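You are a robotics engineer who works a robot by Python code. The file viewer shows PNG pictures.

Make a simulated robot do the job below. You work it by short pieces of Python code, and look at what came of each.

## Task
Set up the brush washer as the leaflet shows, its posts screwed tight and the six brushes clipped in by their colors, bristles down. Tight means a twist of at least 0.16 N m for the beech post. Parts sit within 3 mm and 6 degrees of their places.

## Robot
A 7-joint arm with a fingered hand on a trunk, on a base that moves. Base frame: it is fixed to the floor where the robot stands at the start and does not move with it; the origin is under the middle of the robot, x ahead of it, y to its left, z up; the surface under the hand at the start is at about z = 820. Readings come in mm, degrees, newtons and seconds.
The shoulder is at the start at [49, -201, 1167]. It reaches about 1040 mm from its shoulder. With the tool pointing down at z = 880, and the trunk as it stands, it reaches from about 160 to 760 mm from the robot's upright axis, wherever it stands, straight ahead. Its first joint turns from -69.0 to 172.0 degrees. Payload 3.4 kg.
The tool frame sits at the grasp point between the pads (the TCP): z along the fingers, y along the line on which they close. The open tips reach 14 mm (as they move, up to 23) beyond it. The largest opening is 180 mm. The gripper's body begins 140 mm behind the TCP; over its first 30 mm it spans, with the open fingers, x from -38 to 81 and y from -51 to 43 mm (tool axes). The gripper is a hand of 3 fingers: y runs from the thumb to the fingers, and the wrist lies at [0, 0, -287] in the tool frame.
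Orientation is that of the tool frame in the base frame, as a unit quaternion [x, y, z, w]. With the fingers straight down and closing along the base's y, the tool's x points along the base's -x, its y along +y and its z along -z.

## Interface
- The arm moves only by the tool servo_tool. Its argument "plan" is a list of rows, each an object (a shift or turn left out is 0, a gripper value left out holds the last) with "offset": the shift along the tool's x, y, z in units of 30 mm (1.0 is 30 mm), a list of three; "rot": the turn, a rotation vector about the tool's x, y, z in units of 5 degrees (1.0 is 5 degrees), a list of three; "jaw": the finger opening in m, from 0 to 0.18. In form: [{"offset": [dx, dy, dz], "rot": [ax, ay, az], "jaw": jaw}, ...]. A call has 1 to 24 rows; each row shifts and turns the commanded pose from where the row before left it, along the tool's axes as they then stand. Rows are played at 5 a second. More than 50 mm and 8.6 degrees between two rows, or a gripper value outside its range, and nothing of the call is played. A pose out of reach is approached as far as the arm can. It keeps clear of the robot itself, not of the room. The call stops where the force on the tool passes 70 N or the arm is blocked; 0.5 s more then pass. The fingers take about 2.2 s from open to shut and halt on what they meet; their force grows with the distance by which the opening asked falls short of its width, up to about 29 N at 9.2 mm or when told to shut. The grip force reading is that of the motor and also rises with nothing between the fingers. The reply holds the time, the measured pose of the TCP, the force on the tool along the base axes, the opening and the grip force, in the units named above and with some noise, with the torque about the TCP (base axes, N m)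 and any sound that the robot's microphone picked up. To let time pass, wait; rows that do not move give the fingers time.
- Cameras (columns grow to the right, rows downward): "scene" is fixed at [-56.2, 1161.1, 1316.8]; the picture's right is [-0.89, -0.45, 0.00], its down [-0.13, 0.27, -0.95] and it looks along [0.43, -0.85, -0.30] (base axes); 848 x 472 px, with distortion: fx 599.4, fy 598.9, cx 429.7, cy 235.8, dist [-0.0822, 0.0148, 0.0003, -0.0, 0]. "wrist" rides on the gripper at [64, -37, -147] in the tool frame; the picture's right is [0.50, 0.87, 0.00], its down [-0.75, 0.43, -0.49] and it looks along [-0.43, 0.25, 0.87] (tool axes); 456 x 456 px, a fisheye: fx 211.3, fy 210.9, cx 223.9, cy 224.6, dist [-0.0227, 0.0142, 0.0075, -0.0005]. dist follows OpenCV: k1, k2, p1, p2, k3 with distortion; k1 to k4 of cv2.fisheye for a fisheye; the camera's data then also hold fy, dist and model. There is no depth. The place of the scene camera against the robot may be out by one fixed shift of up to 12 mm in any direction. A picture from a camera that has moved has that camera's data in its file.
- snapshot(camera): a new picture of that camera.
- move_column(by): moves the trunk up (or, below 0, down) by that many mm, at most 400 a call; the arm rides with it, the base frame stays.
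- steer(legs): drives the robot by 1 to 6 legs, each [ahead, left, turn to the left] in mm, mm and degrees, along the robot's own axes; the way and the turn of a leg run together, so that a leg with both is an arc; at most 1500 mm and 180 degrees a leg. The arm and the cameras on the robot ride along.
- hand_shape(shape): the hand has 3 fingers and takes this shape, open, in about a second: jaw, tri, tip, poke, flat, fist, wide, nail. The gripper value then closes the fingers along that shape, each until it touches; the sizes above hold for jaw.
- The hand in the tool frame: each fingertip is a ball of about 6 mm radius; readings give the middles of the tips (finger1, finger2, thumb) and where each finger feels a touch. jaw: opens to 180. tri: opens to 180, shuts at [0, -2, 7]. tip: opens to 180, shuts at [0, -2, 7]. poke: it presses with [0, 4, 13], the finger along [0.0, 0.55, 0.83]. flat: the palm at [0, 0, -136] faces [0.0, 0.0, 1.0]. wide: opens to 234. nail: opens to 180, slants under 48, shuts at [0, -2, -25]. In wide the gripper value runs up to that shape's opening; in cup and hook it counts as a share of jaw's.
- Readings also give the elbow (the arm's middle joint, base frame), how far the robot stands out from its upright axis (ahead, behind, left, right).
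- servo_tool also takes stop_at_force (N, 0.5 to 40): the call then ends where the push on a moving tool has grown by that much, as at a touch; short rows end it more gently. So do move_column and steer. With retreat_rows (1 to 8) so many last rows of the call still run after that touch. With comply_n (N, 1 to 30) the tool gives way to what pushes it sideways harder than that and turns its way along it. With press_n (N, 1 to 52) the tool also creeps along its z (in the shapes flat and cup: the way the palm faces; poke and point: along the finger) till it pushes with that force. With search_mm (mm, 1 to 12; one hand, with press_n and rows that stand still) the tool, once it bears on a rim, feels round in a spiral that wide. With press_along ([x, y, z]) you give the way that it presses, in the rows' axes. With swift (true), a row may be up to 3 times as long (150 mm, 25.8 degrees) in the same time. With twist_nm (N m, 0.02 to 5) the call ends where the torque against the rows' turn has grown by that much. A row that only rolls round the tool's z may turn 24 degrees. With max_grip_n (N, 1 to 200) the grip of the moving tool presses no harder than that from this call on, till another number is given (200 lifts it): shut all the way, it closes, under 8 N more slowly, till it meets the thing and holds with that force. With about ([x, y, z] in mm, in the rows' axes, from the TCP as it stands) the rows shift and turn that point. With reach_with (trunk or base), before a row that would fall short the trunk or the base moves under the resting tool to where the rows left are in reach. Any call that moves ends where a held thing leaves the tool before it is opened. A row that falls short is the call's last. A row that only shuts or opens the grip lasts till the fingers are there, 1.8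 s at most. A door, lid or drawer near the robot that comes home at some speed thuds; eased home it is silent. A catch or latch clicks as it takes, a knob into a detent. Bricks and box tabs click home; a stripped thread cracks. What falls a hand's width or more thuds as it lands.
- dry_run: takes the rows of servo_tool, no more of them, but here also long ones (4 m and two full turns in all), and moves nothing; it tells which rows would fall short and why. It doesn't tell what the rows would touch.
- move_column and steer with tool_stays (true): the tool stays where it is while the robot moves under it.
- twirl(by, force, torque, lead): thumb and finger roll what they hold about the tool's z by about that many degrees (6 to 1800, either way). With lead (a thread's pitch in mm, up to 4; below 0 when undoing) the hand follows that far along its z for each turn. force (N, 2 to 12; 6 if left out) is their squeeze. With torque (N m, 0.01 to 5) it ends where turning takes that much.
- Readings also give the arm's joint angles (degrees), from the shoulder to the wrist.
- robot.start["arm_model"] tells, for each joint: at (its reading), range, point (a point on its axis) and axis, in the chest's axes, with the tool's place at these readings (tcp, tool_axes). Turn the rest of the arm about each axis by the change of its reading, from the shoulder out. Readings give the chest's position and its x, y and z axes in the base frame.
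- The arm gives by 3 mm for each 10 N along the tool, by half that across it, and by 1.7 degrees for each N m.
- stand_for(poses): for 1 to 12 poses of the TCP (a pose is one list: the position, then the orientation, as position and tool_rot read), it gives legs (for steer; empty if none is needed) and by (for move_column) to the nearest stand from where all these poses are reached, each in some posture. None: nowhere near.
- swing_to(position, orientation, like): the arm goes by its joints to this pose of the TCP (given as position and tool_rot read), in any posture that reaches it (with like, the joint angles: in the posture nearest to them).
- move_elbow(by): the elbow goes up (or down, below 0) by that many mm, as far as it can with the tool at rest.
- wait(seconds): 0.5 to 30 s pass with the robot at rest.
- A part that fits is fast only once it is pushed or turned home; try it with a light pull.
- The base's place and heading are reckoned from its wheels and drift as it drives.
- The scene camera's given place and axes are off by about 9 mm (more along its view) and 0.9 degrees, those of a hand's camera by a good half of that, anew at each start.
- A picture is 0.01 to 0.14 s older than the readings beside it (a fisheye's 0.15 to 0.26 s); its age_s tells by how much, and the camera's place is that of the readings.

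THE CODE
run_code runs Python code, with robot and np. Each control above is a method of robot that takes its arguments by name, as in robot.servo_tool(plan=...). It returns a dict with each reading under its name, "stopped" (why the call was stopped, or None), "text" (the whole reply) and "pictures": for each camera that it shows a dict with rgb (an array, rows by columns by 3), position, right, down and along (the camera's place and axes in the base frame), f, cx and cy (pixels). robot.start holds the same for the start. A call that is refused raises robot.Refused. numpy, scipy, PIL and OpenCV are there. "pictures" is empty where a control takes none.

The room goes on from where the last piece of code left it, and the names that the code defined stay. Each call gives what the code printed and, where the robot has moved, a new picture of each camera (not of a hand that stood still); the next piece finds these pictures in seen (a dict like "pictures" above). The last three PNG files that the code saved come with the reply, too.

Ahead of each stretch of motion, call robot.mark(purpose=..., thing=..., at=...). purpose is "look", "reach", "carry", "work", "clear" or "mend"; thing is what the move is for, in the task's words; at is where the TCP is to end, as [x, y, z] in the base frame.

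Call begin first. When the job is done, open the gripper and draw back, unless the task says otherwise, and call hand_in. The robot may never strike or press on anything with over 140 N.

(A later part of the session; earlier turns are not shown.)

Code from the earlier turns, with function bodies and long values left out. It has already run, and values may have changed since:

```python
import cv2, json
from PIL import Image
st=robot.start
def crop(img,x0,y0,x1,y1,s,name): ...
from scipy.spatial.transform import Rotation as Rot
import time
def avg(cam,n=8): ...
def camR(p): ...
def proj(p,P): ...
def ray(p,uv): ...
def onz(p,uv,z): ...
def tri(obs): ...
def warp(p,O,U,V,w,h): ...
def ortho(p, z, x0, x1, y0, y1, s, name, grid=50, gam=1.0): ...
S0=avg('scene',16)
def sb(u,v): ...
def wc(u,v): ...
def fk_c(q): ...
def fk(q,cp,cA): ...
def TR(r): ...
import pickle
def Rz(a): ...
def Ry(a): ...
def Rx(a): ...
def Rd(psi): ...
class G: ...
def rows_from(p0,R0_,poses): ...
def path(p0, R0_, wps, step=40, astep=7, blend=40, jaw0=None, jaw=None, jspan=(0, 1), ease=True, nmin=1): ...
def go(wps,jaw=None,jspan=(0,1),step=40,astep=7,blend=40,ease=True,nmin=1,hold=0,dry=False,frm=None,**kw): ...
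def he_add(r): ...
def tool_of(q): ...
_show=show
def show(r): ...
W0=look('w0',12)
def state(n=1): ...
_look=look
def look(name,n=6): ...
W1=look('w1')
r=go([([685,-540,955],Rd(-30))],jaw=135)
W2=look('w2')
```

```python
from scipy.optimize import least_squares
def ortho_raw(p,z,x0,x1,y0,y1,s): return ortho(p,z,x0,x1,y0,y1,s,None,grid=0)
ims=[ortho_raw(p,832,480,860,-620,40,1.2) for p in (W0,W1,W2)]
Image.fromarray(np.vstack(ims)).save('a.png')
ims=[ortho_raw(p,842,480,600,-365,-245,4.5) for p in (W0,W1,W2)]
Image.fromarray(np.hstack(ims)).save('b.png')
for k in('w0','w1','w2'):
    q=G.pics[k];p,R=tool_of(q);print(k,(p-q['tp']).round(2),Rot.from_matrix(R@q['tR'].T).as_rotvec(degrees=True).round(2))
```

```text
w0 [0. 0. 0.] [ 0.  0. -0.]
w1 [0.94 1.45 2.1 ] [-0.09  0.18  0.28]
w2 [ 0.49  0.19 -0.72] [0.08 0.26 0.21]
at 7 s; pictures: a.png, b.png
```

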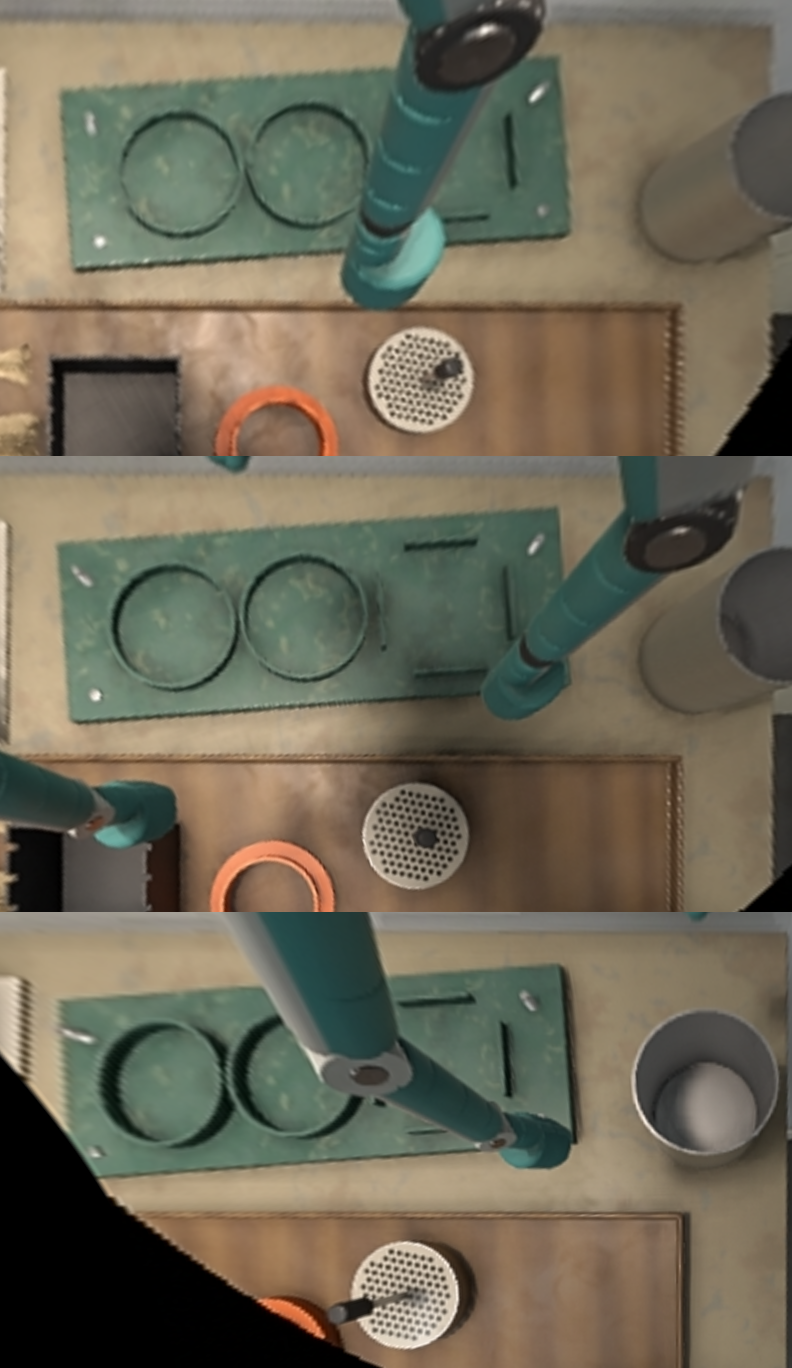

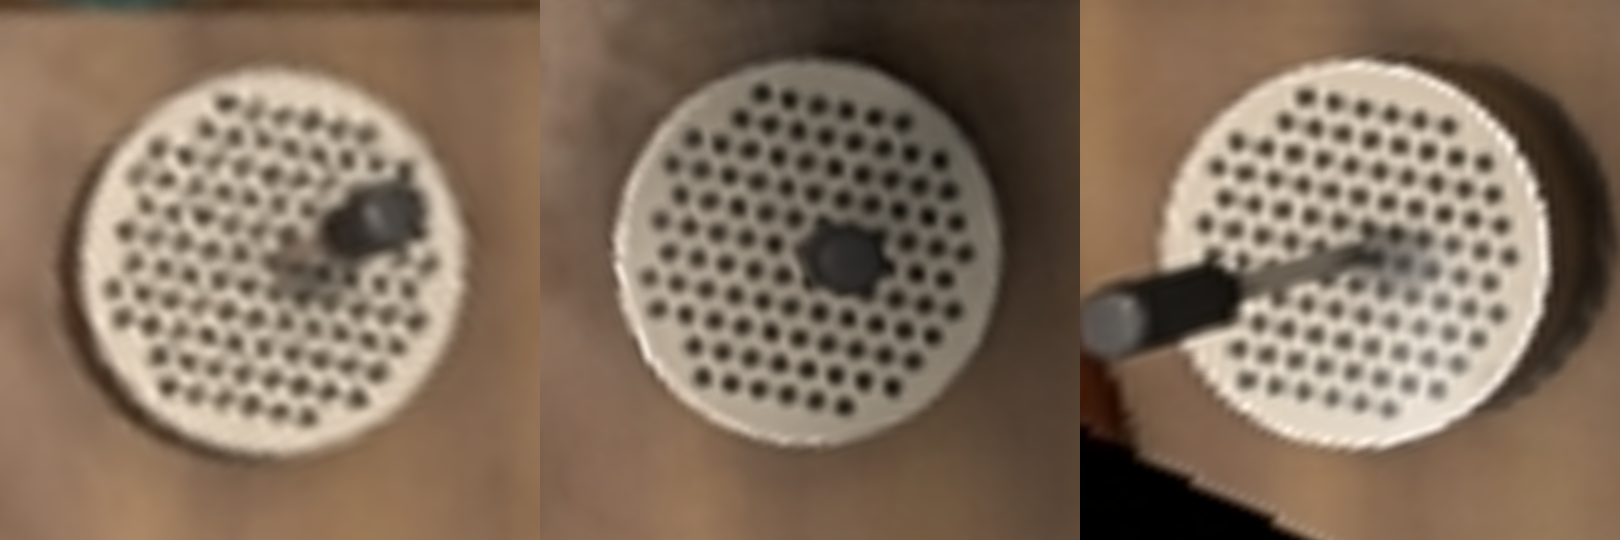

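```python
def patch(p,X,h,s=1.5):
    n=int(round(2*h*s))+1
    jj,ii=np.meshgrid(np.arange(n),np.arange(n));c=(n-1)/2
    P=np.array(X,float)+np.stack([-(ii-c)/s,-(jj-c)/s,0*ii],-1)
    m=proj(p,P).astype(np.float32)
    ok=np.hypot(m[...,0]-p['cx'],m[...,1]-p['cy']).max()<232 and m.min()>1 and m.max()<454
    im=cv2.remap(p['rgb'].astype(np.float32),m[...,0],m[...,1],cv2.INTER_CUBIC)
    im=np.log(np.clip(im,0,255)+15);im=cv2.GaussianBlur(im,(0,0),0.8*s)-cv2.GaussianBlur(im,(0,0),5*s)
    return im,ok
def match(pa,pb,X,h,srch=5,s=1.5):
    A,ok=patch(pa,X,h+6,s);B,ok2=patch(pb,X,h+srch+6,s)
    if not(ok and ok2): return None
    k=int(6*s);A=A[k:-k,k:-k];B=B[k:-k,k:-k]
    c=cv2.matchTemplate(B,A,cv2.TM_CCOEFF_NORMED);i,j=np.unravel_index(c.argmax(),c.shape)
    if i in(0,c.shape[0]-1) or j in(0,c.shape[1]-1): return None
    g=np.array([c[i+1,j]-c[i-1,j],c[i,j+1]-c[i,j-1]])/2
    xy=(c[i+1,j+1]-c[i+1,j-1]-c[i-1,j+1]+c[i-1,j-1])/4
    Hh=np.array([[c[i+1,j]-2*c[i,j]+c[i-1,j],xy],[xy,c[i,j+1]-2*c[i,j]+c[i,j-1]]])
    ev=np.linalg.eigvalsh(-Hh)
    if ev[0]<0.012 or ev[0]<0.15*ev[1]: return None
    d=-np.linalg.solve(Hh,g);m=(c.shape[0]-1)/2
    return np.array(X)+np.array([-(i+d[0]-m)/s,-(j+d[1]-m)/s,0]),c[i,j]
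PLz={'plate':831.,'table':820.,'sieve':842.,'tray':826.}
feats=[]
a=np.radians(4.2)
def plate_xy(u,v): return np.array([727,-219])+u*np.array([np.cos(a),np.sin(a)])+v*np.array([-np.sin(a),np.cos(a)])
for v in (113,3): 
    for du,dv in((0,0),(18,18),(-18,18),(18,-18),(-18,-18)): feats.append(('plate',plate_xy(du,v+dv),12))
for u,v in [(-52,185),(0,185),(25,190),(-20,190),(60,150),(60,60),(-60,60),(-60,150),(-60,-20),(60,-30),(0,-115),(20,-130),(-20,-100),(20,-100),(-20,-130),(-52,-185),(0,-190),(75,210),(75,-210),(-75,210),(-75,-210)]: feats.append(('plate',plate_xy(u,v),12))
for x in range(625,830,25):
    for y in range(-580,-450,25): feats.append(('table',np.array([x,y]),14))
for y in range(-420,0,30): feats.append(('table',np.array([832+(y+420)*-0.03,y]),12))
for c in([542,-305],[350,-315]):
    for dx,dy in((25,0),(-25,0),(18,-18),(-18,18),(18,18),(-18,-18)): feats.append(('sieve',np.array(c)+[dx,dy],15))
feats.append(('tray',np.array([600,-522]),14))
for x in range(320,590,40):
    for y in (-490,-440,-390,-255): feats.append(('tray',np.array([x,y]),20))
G.cal=np.zeros(6)
def corrected(q,mode='cam',d=np.zeros(6),cal=None):
    cal=G.cal if cal is None else cal
    p,R=tool_of(q) if mode=='cam' else (q['tp'],q['tR'])
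    p=p+d[:3];R=Rot.from_rotvec(np.radians(d[3:])).as_matrix()@R
    C=G.hR@Rot.from_rotvec(np.radians(cal[3:])).as_matrix().T@R.T
    o=dict(q);o['position']=p+R@(G.ht+cal[:3]);o['right'],o['down'],o['along']=C;return o
def tracks(names,feats,thr=0.72,srch=5):
    out=[]
    cp={n:corrected(G.pics[n]) for n in names}
    for pl,xy,h in feats:
        X=np.r_[xy,PLz[pl]];best=[]
        for ra in names:
            ob=[(ra,proj(cp[ra],X))]
            for rb in names:
                if rb==ra: continue
                m=match(cp[ra],cp[rb],X,h,srch if pl!='sieve' else 3.6)
                if m is not None and m[1]>thr: ob.append((rb,proj(cp[rb],m[0])))
            if len(ob)>len(best): best=ob
        if len(best)>1: out.append((pl,X,best))
    return out
def BA(names,trk,mode='cam',sp=0.5,sr=0.1,verbose=True):
    pls=sorted(set(t[0] for t in trk));nn=len(names)
    idx={n:[(k,uv) for k,t in enumerate(trk) for m,uv in t[2] if m==n] for n in names}
    pi=np.array([pls.index(t[0]) for t in trk])
    def res(x,raw=False):
        cal=x[:6];D=x[6:6+6*nn].reshape(nn,6);z=x[6+6*nn:6+6*nn+len(pls)];XY=x[6+6*nn+len(pls):].reshape(-1,2)
        X=np.c_[XY,z[pi]];r=[]
        for i,n in enumerate(names):
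            if not idx[n]: continue
            c=corrected(G.pics[n],mode,D[i],cal);k=[a for a,b in idx[n]]
            r.append((proj(c,X[k])-np.array([b for a,b in idx[n]])).ravel())
        r=np.concatenate(r)
        if raw: return r
        r=r/0.25;r=np.sign(r)*np.sqrt(2*(np.sqrt(1+r*r)-1))
        return np.r_[r,cal[:3]/3,cal[3:]/.4,(D[:,:3]/sp).ravel(),(D[:,3:]/sr).ravel()]
    x0=np.r_[G.cal,np.zeros(6*nn),[PLz[p] for p in pls],np.array([t[1][:2] for t in trk]).ravel()]
    s=least_squares(res,x0,max_nfev=30);x=s.x
    sd=np.sqrt(np.diag(np.linalg.inv(s.jac.T@s.jac)))
    D=x[6:6+6*nn].reshape(nn,6);z=dict(zip(pls,x[6+6*nn:6+6*nn+len(pls)].round(1)))
    if verbose:
        print(mode,'cost',round(s.cost,1),'med px',np.median(abs(res(x,True))).round(2),'cal',x[:6].round(2),'sd',sd[:6].round(2),z)
        for n,d in zip(names,D): print('  ',n,len(idx[n]),d.round(2))
    return x[:6],dict(zip(names,D)),z
t=time.time();names=['w0','w1','w2'];trk=tracks(names,feats);print(len(trk),time.time()-t,[(t[0],len(t[2])) for t in trk])
for m in('cam','read'): BA(names,trk,m)
print(time.time()-t)
```

```text
35 6.523830890655518 [('plate', 3), ('plate', 3), ('plate', 3), ('plate', 2), ('plate', 2), ('plate', 2), ('plate', 3), ('plate', 3), ('plate', 2), ('plate', 2), ('plate', 2), ('plate', 2), ('plate', 2), ('plate', 2), ('plate', 2), ('plate', 2), ('plate', 2), ('plate', 2), ('plate', 2), ('plate', 3), ('plate', 2), ('plate', 2), ('table', 3), ('table', 2), ('table', 2), ('table', 2), ('table', 3), ('table', 3), ('sieve', 3), ('sieve', 2), ('sieve', 2), ('sieve', 2), ('sieve', 3), ('sieve', 3), ('tray', 3)]
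cam cost 22.1 med px 0.05 cal [ 0.57 -0.32  0.15  0.07 -0.06 -0.06] sd [2.83 2.79 3.   0.1  0.18 0.2 ] {'plate': np.float64(832.9), 'sieve': np.float64(842.2), 'table': np.float64(821.0), 'tray': np.float64(823.5)}
   w0 33 [ 0.3   0.42  0.25  0.01 -0.08  0.07]
   w1 32 [-0.55 -0.7  -0.27 -0.09  0.06 -0.07]
   w2 18 [ 0.25  0.27  0.02  0.09 -0.01  0.  ]
read cost 22.4 med px 0.06 cal [ 0.04 -0.8  -0.02  0.09 -0.11 -0.16] sd [2.82 2.79 3.   0.1  0.18 0.2 ] {'plate': np.float64(831.9), 'sieve': np.float64(841.3), 'table': np.float64(820.0), 'tray': np.float64(822.2)}
   w0 33 [ 0.18  0.08 -0.06  0.04 -0.06 -0.05]
   w1 32 [-0.25 -0.14  0.5  -0.06  0.    0.06]
   w2 18 [ 0.07  0.06 -0.44  0.04  0.04 -0.  ]
12.388256072998047
at 7 s; pictures: none, as the robot has not moved
```

```python
G.cal=np.array([0,-.5,0,.08,-.09,-.1])
r=go([([692,-545.5,925],Rd(-30)),([693,-546,872],Rd(-30))],jaw=118,step=30)
def grip(jaw=0,n=15,hold=1,**kw):
    r=robot.servo_tool(plan=[{'jaw':jaw/1000}]+[{} for i in range(hold)],max_grip_n=n,**kw);G.jaw=jaw/1000;show(r);return r
r=grip(0,14)
print(r['text'])
W3=look('w3')
crop(W3['rgb'],0,0,456,456,3,'a.png')
```

```text
t 8.4 p [ 695.  -544.3  867.5] z [-0.004 -0.001 -1.   ] y [ 0.504  0.864 -0.003] F [-0.9, -0.2, -0.2] T [-0.02, -0.01, 0.02] open 118.4 gf 0.1 stop None
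   q [88.9, 46.1, -82.5, 49.0, 84.4, -90.2, -57.2] tips [[55.4, 31.9, 7.7], [-55.5, 33.6, 7.6], [0.5, -65.0, 6.8]] {"joints allow a turn about the tool's z of": [230.0, -110.0]}
t 12.7 p [ 694.9 -544.2  867.2] z [-0.004 -0.001 -1.   ] y [ 0.504  0.864 -0.003] F [0.5, 0.1, 0.0] T [-0.03, -0.02, 0.0] open 0.3 gf 14.1 stop None
   q [88.9, 46.2, -82.5, 49.1, 84.4, -90.2, -57.1] tips [[4.1, 3.9, 6.9], [-3.6, 2.7, 6.6], [0.2, -2.7, 7.0]] {'mean force': [0.06, 0.02, 0.02], "joints allow a turn about the tool's z of": [230.0, -110.0]}
time_s: 12.7
position: [694.9, -544.2, 867.2]
tool_rot: [0.261, 0.965, -0.001, -0.002]
force: [0.5, 0.1, 0.0]
mean force: [0.06, 0.02, 0.02]
wrist_torque: [-0.03, -0.02, 0.0]
opening: 0.3
gripper_force: 14.1
shape: jaw
fingertips: [[4.1, 3.9, 6.9], [-3.6, 2.7, 6.6], [0.2, -2.7, 7.0]]
joint angles: [88.9, 46.2, -82.5, 49.1, 84.4, -90.2, -57.1]
elbow: [331.8, -456.1, 1162.5]
joints allow a turn about the tool's z of: [230.0, -110.0]
trunk travel left (down, up): [-296.0, 247.0]
robot x, y, heading: [-2.4, 0.3, -0.2]
stands out: [755.0, 256.0, 238.0, 602.0]
chest position: [28.5, -5.4, 1187.2]
chest axes: [[0.9967, 0.0005, -0.0813], [0.0, 1.0, 0.0056], [0.0813, -0.0056, 0.9967]]
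w3 [ 694.6 -543.4  868.8]
at 13 s; pictures: scene, wrist, a.png
```

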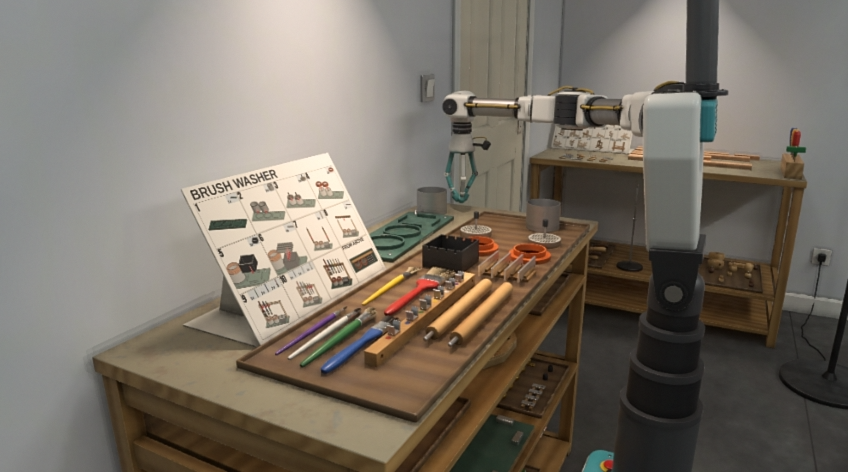

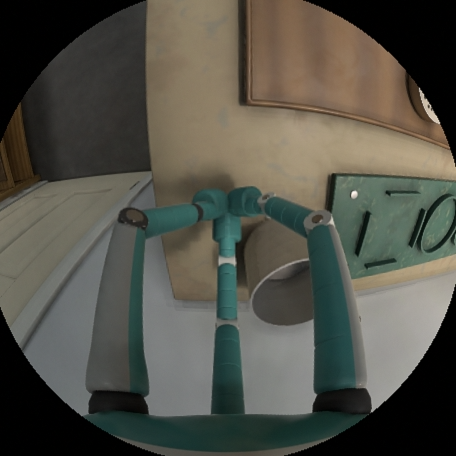

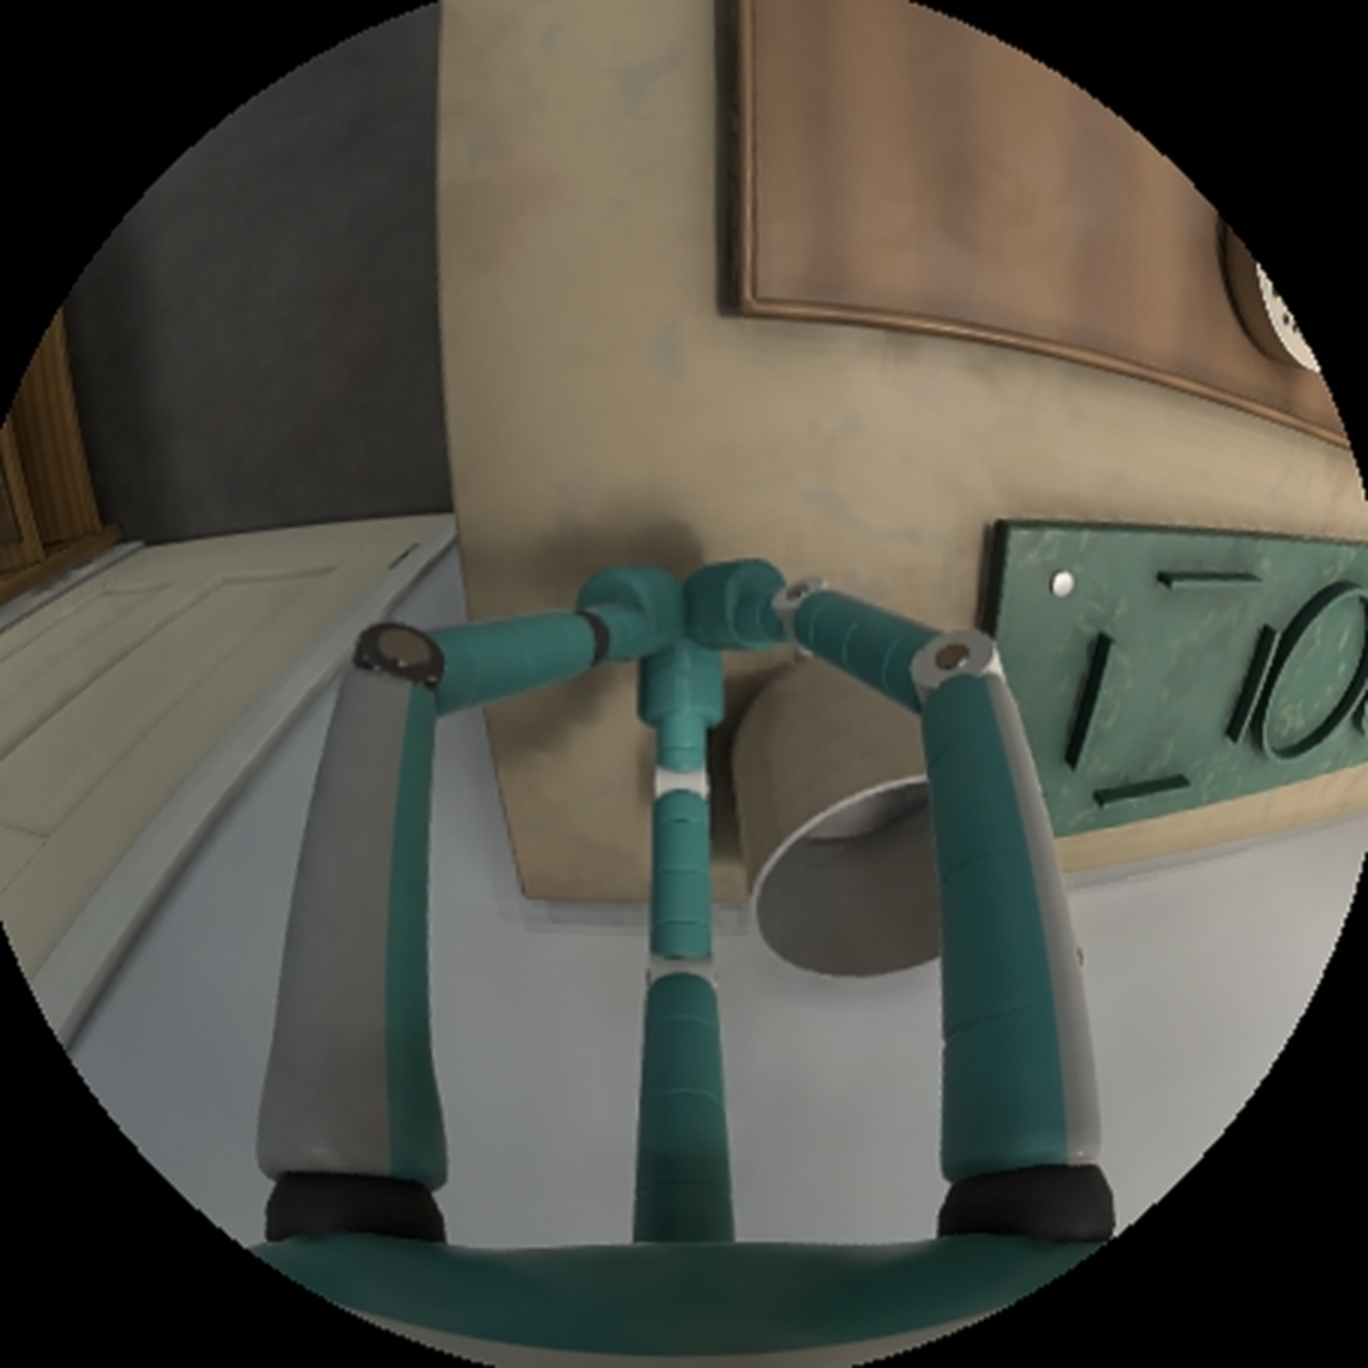

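```python
def cp(n,mode='read'): return corrected(G.pics[n],mode,G.D.get(n,np.zeros(6)))
G.D={}
names=['w0','w1','w2','w3'];trk=tracks(names,feats)
for m in('cam','read'): cal,D,z=BA(names,trk,m)
G.cal=cal;G.D=D
def fitcircle(obs,x0,fix={}):
    # obs: list of (pic, pixel list, dz, dr); params cx,cy,z,r
    keys=[k for k in range(4) if k not in fix]
    def full(x):
        v=np.array(x0,float);v[keys]=x
        for k in fix: v[k]=fix[k]
        return v
    def res(x):
        v=full(x);r=[]
        for p,uvs,dz,dr in obs:
            for uv in uvs:
                P=onz(p,uv,v[2]+dz);r.append(np.hypot(P[0]-v[0],P[1]-v[1])-v[3]-dr)
        return np.array(r)
    s=least_squares(res,np.array(x0,float)[keys],loss='soft_l1',f_scale=.5);return full(s.x).round(2),np.median(abs(s.fun)).round(2)
pts=[wc(*a) for a in[(752,900),(765,862),(800,820),(850,791),(900,777),(765,940),(800,968),(850,977),(900,972),(935,958)]]
print(fitcircle([(cp('w3'),pts,0,0)],[740,-470,895,47],{2:895}),fitcircle([(cp('w3'),pts,0,0)],[740,-470,895,47],{3:47}))
ortho(cp('w3'),895,640,860,-600,-360,4,'a.png',grid=20)
ortho(cp('w3'),820,640,860,-600,-360,4,'b.png',grid=20)
S1=avg('scene',6);crop(S1['rgb'],390,110,520,240,8,'c.png')
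```

```text
cam cost 35.2 med px 0.07 cal [ 1.23 -0.66  0.23  0.01 -0.06 -0.13] sd [2.7  2.74 3.   0.1  0.17 0.2 ] {'plate': np.float64(833.9), 'sieve': np.float64(843.1), 'table': np.float64(821.6), 'tray': np.float64(823.6)}
   w0 34 [ 0.31  0.21  0.21  0.02 -0.07  0.08]
   w1 37 [-0.52 -0.41 -0.2  -0.08  0.08 -0.01]
   w2 20 [ 0.09  1.1   0.16  0.09 -0.   -0.05]
   w3 9 [ 0.12 -0.9  -0.17 -0.02 -0.04 -0.02]
read cost 36.0 med px 0.07 cal [-0.66 -0.26  0.04  0.   -0.2  -0.23] sd [2.7  2.74 3.   0.1  0.16 0.2 ] {'plate': np.float64(832.0), 'sieve': np.float64(841.1), 'table': np.float64(819.6), 'tray': np.float64(821.2)}
   w0 34 [ 0.11 -0.1  -0.05  0.06 -0.03 -0.05]
   w1 37 [-0.12  0.21  0.4  -0.06  0.03  0.11]
   w2 20 [ 0.03  0.82 -0.62  0.05  0.05 -0.08]
   w3 9 [-0.01 -0.93  0.26 -0.05 -0.05  0.04]
(array([ 764.17, -476.86,  895.  ,   47.4 ]), np.float64(0.66)) (array([ 762.68, -477.46,  896.22,   47.  ]), np.float64(0.59))
at 13 s; pictures: a.png, b.png, c.png
```

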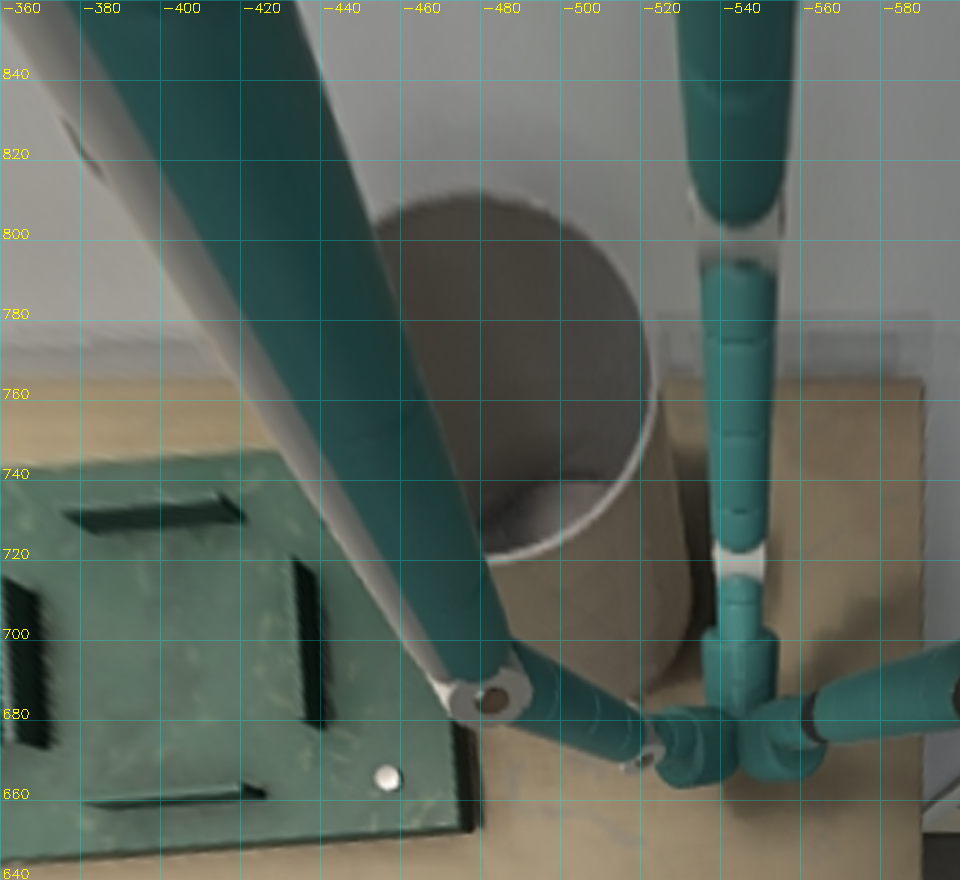

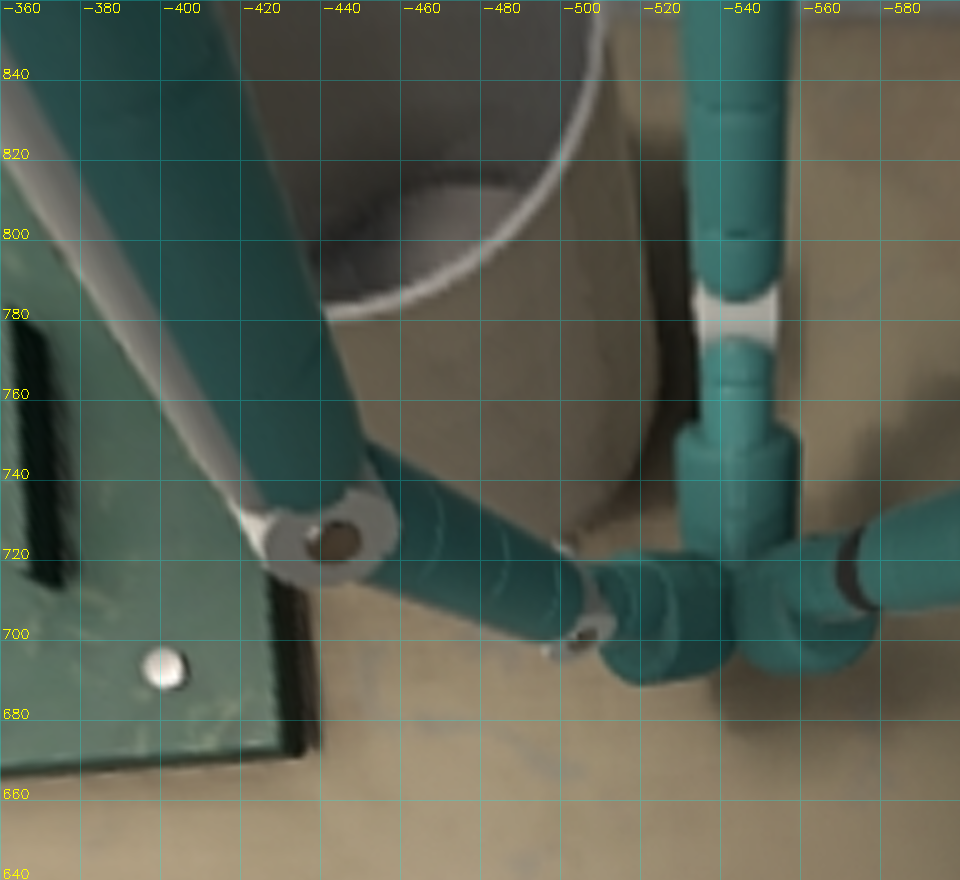

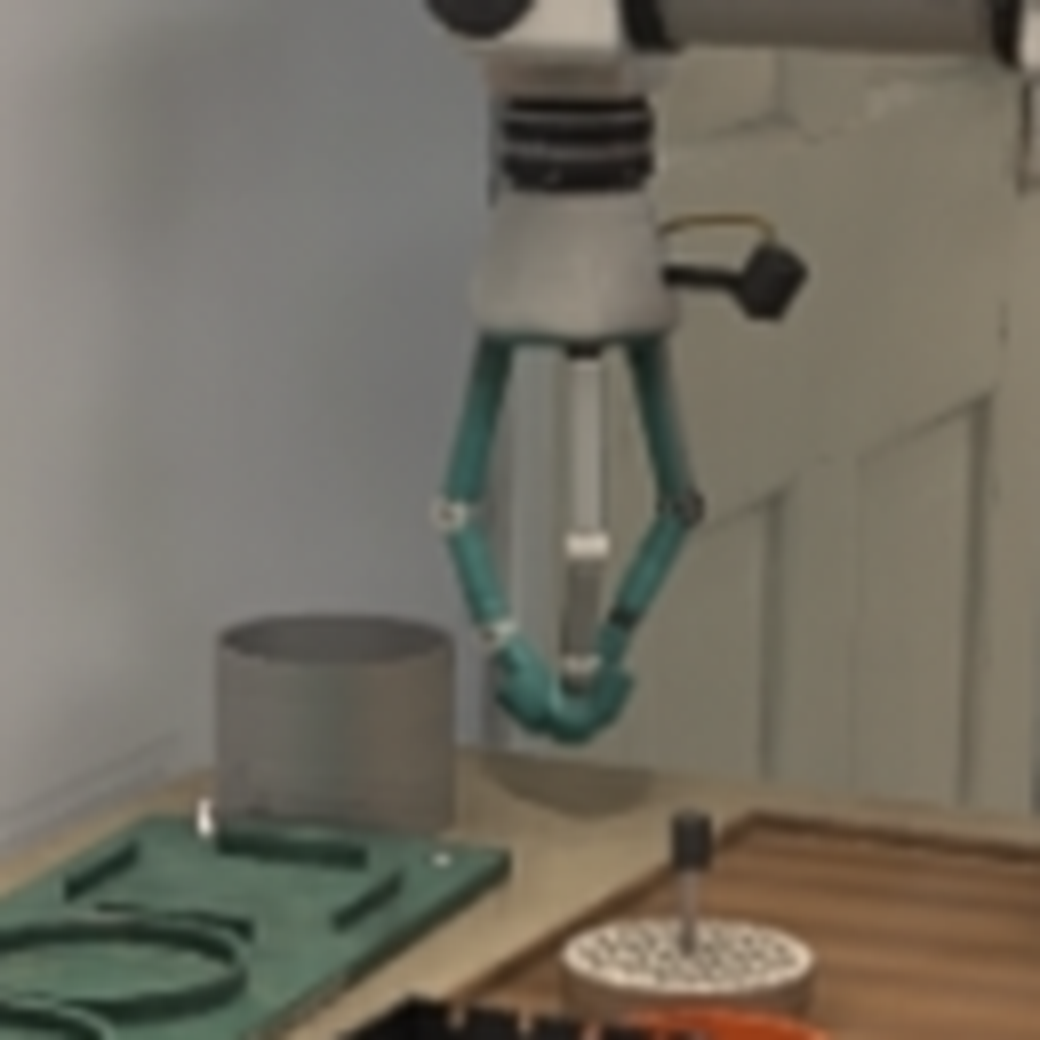

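```python
# track the commanded pose
G.cmd=(np.array([695.3,-544.8,867.4]),TR(G.last)[1])
def state(n=1): return G.cmd
def go(wps,jaw=None,jspan=(0,1),step=40,astep=7,blend=40,ease=True,nmin=1,hold=0,dry=False,frm=None,**kw):
    p,R=frm if frm is not None else G.cmd
    poses=path(p,R,wps,step,astep,blend,G.jaw,None if jaw is None else jaw/1000,jspan,ease,nmin)
    rows=rows_from(p,R,poses)+[{} for i in range(hold)]
    if dry:
        p,R=G.cmd
        k=max(1,int(np.ceil(len(poses)/23)));sub=poses[k-1::k]
        if sub[-1] is not poses[-1]: sub=sub+[poses[-1]]
        print(len(rows),robot.dry_run(plan=rows_from(p,R,sub))['text']);return
    for i in range(0,len(rows),24):
        r=robot.servo_tool(plan=rows[i:i+24],**kw)
        if r['stopped']: break
    if jaw is not None: G.jaw=jaw/1000
    G.cmd=(poses[-1][0],poses[-1][1])
    show(r)
    p,R=TR(r);print('   err',(p-G.cmd[0]).round(1),Rot.from_matrix(R@G.cmd[1].T).as_rotvec(degrees=True).round(2))
    if r['stopped'] or any(k in kw for k in('press_n','comply_n','search_mm')): G.cmd=TR(r)
    return r
go([([700,-540,925],Rd(-25)),([764,-477,935],Rd(0)),([764,-477,872],Rd(0))],dry=True)
p,R,pts,axs=fk(G.last['joint angles'],np.array(G.last['chest position']),G.last['chest axes'])
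print(pts.round(0),p)
for e in(49,30,20,10,2):
    q=list(G.last['joint angles']);q[3]=e;pp=fk_c(q)[2];print(e,np.linalg.norm(pp[5]-pp[1]))
```

```text
8 would fall short: row 5, 6 (row 5: the arm is stretched; short by 17.0 mm and 5.0 degrees; the last pose is in reach with the trunk moved by -50.0 mm; with reach_with the robot looks for a place from which the rows are in reach)
fingertips at the last pose, as now bent (base frame): [[758.0, -473.0, 867.0], [766.0, -474.0, 867.0], [762.0, -480.0, 867.0]]
[[  44. -128. 1186.]
 [  44. -203. 1186.]
 [ 124. -286. 1178.]
 [ 332. -458. 1161.]
 [ 448. -485. 1159.]
 [ 692. -540. 1159.]
 [ 692. -540. 1104.]] [ 691.5257701  -541.46709424  872.18002597]
49 731.0448767651582
30 751.9605409688031
20 754.7034341366581
10 751.7061372647468
2 745.1892530221388
at 13 s; pictures: scene, wrist
```

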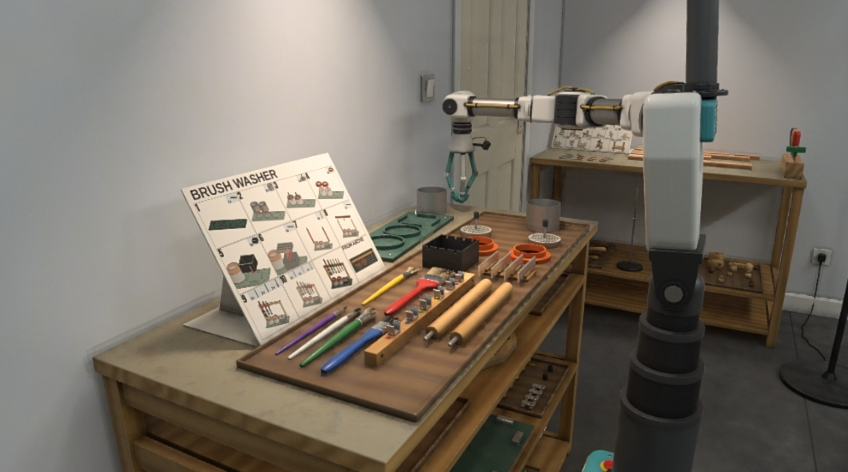

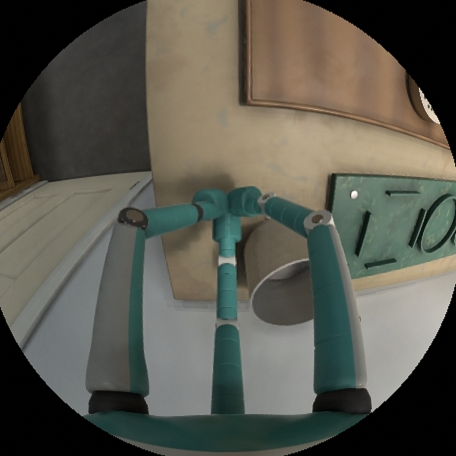

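```python
def pq(p,R): return list(map(float,p))+Rot.from_matrix(R).as_quat().tolist()
def sf(ps): 
    r=robot.stand_for(poses=[pq(*a) for a in ps]);return r['text'].replace('\n',' ')
for P in ([764,-477,900],[778,-402,1090],[755,-35,1090],[760,-200,1090],[800,-200,1090],[850,-200,1090],[900,-200,1090],[950,-200,1090],[1000,-200,1090],[820,-200,900],[880,-200,900],[950,-200,900],[1050,-200,900]):
    print(P,sf([(P,Rd(0))]))
print(sf([([778,-402,1090],Rd(0)),([755,-35,1090],Rd(0)),([320,200,840],Rd(90))]))
for uv in[(583,470),(588,456),(598,450),(612,452)]: print(onz(S0,uv,385).round(0))
for uv in[(387,468),(597,224),(93,358),(432,199)]: print('table',onz(S0,uv,820).round(0))
print('leg',onz(S0,(568,452),0))
crop(S0['rgb'],520,330,720,472,6,'a.png')
crop(W0['rgb'],240,0,360,100,10,'b.png')
```

```text
[764, -477, 900] legs: [[0.0, -225.0, 0.0]] by: -200.0
[778, -402, 1090] legs: [[0.0, -300.0, 0.0], [0.0, 0.0, 90.0]] by: 100.0
[755, -35, 1090] legs: [[0.0, 0.0, 90.0]] by: 0.0
[760, -200, 1090] legs: [[0.0, 0.0, 90.0]] by: 100.0
[800, -200, 1090] legs: [[0.0, -150.0, 0.0], [0.0, 0.0, 90.0]] by: 100.0
[850, -200, 1090] legs: [[0.0, -150.0, 0.0], [0.0, 0.0, 90.0]] by: 200.0
[900, -200, 1090] legs: None by: None
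[950, -200, 1090] legs: None by: None
[1000, -200, 1090] legs: None by: None
[820, -200, 900] legs: [[0.0, -150.0, 0.0], [0.0, 0.0, 90.0]] by: 0.0
[880, -200, 900] legs: [[0.0, -150.0, 0.0], [0.0, 0.0, 90.0]] by: 0.0
[950, -200, 900] legs: None by: None
[1050, -200, 900] legs: None by: None
legs: [[0.0, -225.0, 0.0], [0.0, 0.0, 90.0]] by: 100.0
[138. -24. 385.]
[139. -80. 385.]
[ 122. -114.  385.]
[  89. -121.  385.]
table [268. 633. 820.]
table [ 262. -585.  820.]
table [856. 626. 820.]
table [ 838. -640.  820.]
leg [ 287.19897702 -585.13058073    0.        ]
at 13 s; pictures: scene, wrist, a.png, b.png
```

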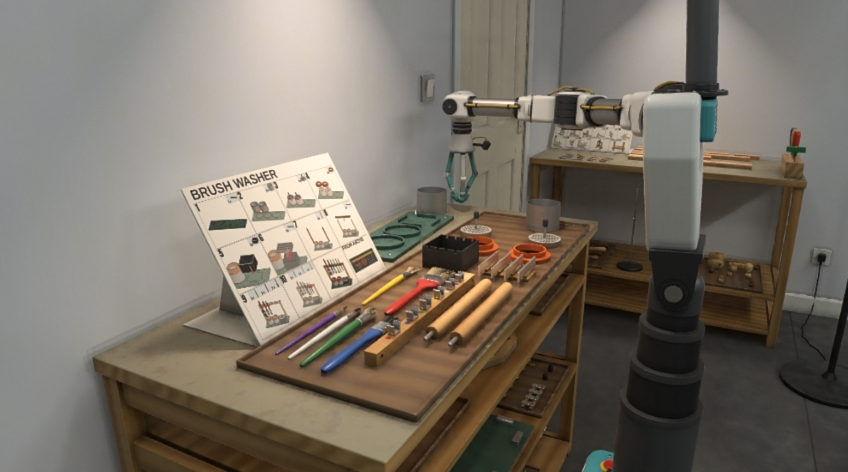

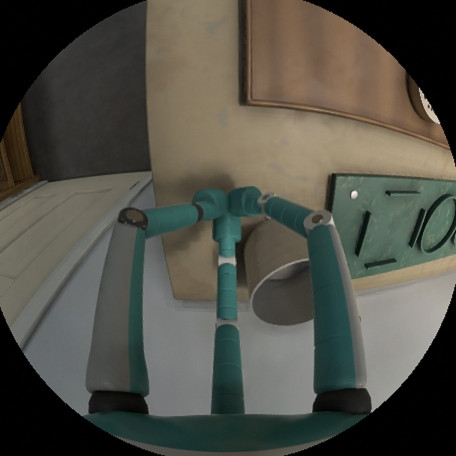

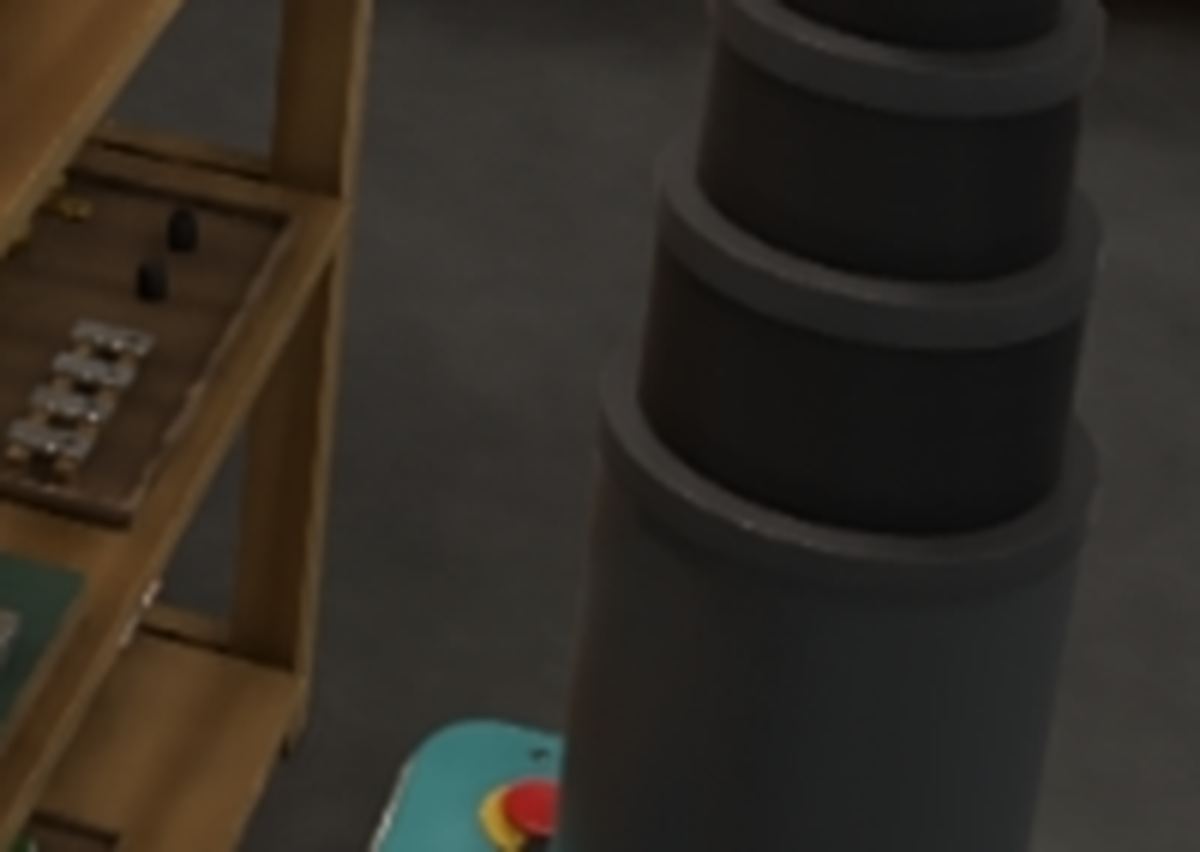

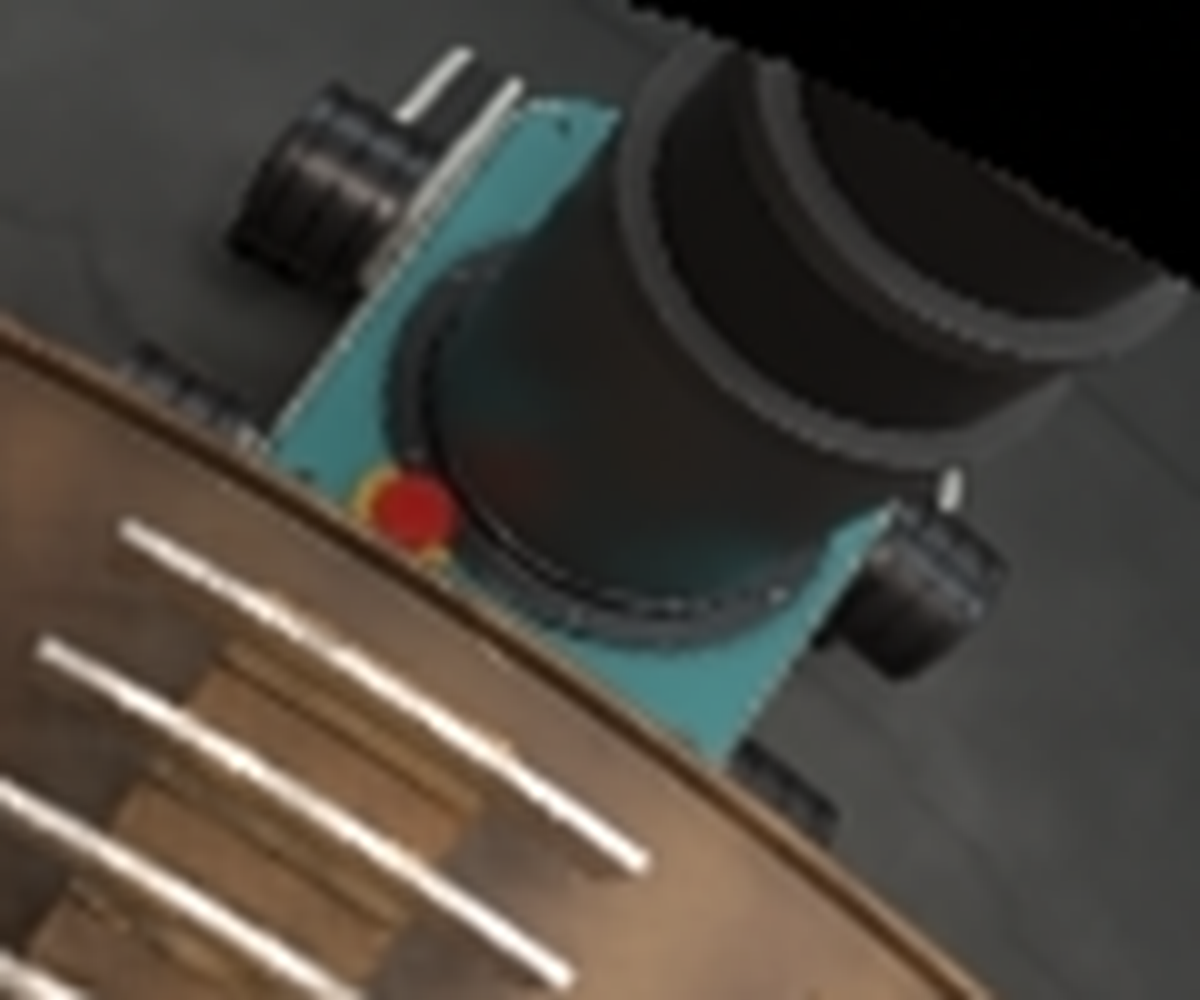

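```python
robot.mark(purpose='mend',thing='far cup',at=[764,-477,872])
r=robot.move_column(by=-90,tool_stays=True);show(r);print(r['chest position'],r['trunk travel left (down, up)'])
G.cmd=TR(r)
go([([700,-540,925],Rd(-25)),([764,-477,925],Rd(0)),([764,-477,872],Rd(0))],dry=True)
```

```text
t 14.8 p [ 694.8 -545.9  869.1] z [ 0.004  0.001 -1.   ] y [0.502 0.865 0.003] F [0.0, 0.1, -0.1] T [0.02, 0.02, 0.0] open 0.3 gf 14.1 stop None
   q [100.9, 53.8, -79.8, 62.6, 85.0, -99.1, -51.5] tips [[4.1, 3.9, 6.9], [-3.7, 3.9, 6.7], [0.2, -2.7, 7.0]] {}
[59.7, -5.7, 1101.2] [-206.0, 337.0]
8 every row is in reach
fingertips at the last pose, as now bent (base frame): [[759.0, -472.0, 864.0], [767.0, -472.0, 863.0], [763.0, -479.0, 864.0]]
at 15 s; pictures: scene, wrist
```

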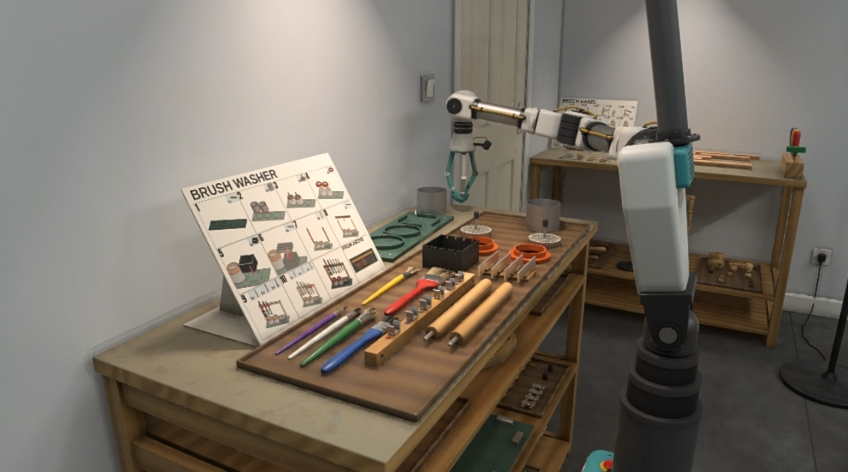

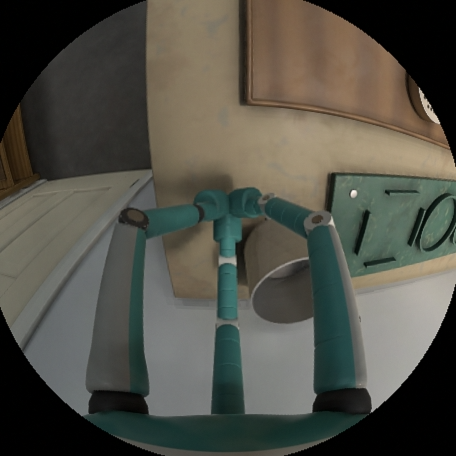

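```python
r=robot.hand_shape(shape='tri');show(r);G.jaw=0.18
r=go([([697,-544,925],Rd(-27)),([763,-477,928],Rd(0))],jaw=122,jspan=(0,.9),step=30,blend=20)
look('w4')
ortho(cp('w4'),895,680,860,-570,-390,5,'a.png',grid=20)
```

```text
t 15.7 p [ 694.3 -544.1  868.1] z [ 0.003  0.003 -1.   ] y [0.502 0.865 0.004] F [-0.5, -0.6, -0.3] T [0.02, 0.02, -0.01] open 178.7 gf 0.1 stop None
   q [100.9, 53.8, -79.8, 62.5, 85.0, -99.1, -51.6] tips [[82.0, 47.1, 8.1], [-82.0, 46.8, 8.5], [0.4, -92.1, 9.6]] {}
t 18.6 p [ 763.5 -477.3  927.3] z [-0.008 -0.004 -1.   ] y [ 0.002  1.    -0.004] F [-0.1, -0.3, 1.8] T [0.02, -0.05, -0.01] open 123.2 gf 0.1 stop None
   q [107.3, 34.1, -79.9, 37.6, 81.8, -103.1, -86.8] tips [[58.6, 33.0, 8.3], [-57.3, 33.2, 8.4], [-0.3, -66.6, 7.3]] {"joints allow a turn about the tool's z of": [260.0, -80.0]}
   err [ 0.5 -0.3 -0.7] [-0.23  0.46 -0.11]
w4 [ 764.  -475.7  926.6]
at 19 s; pictures: scene, wrist, a.png
```

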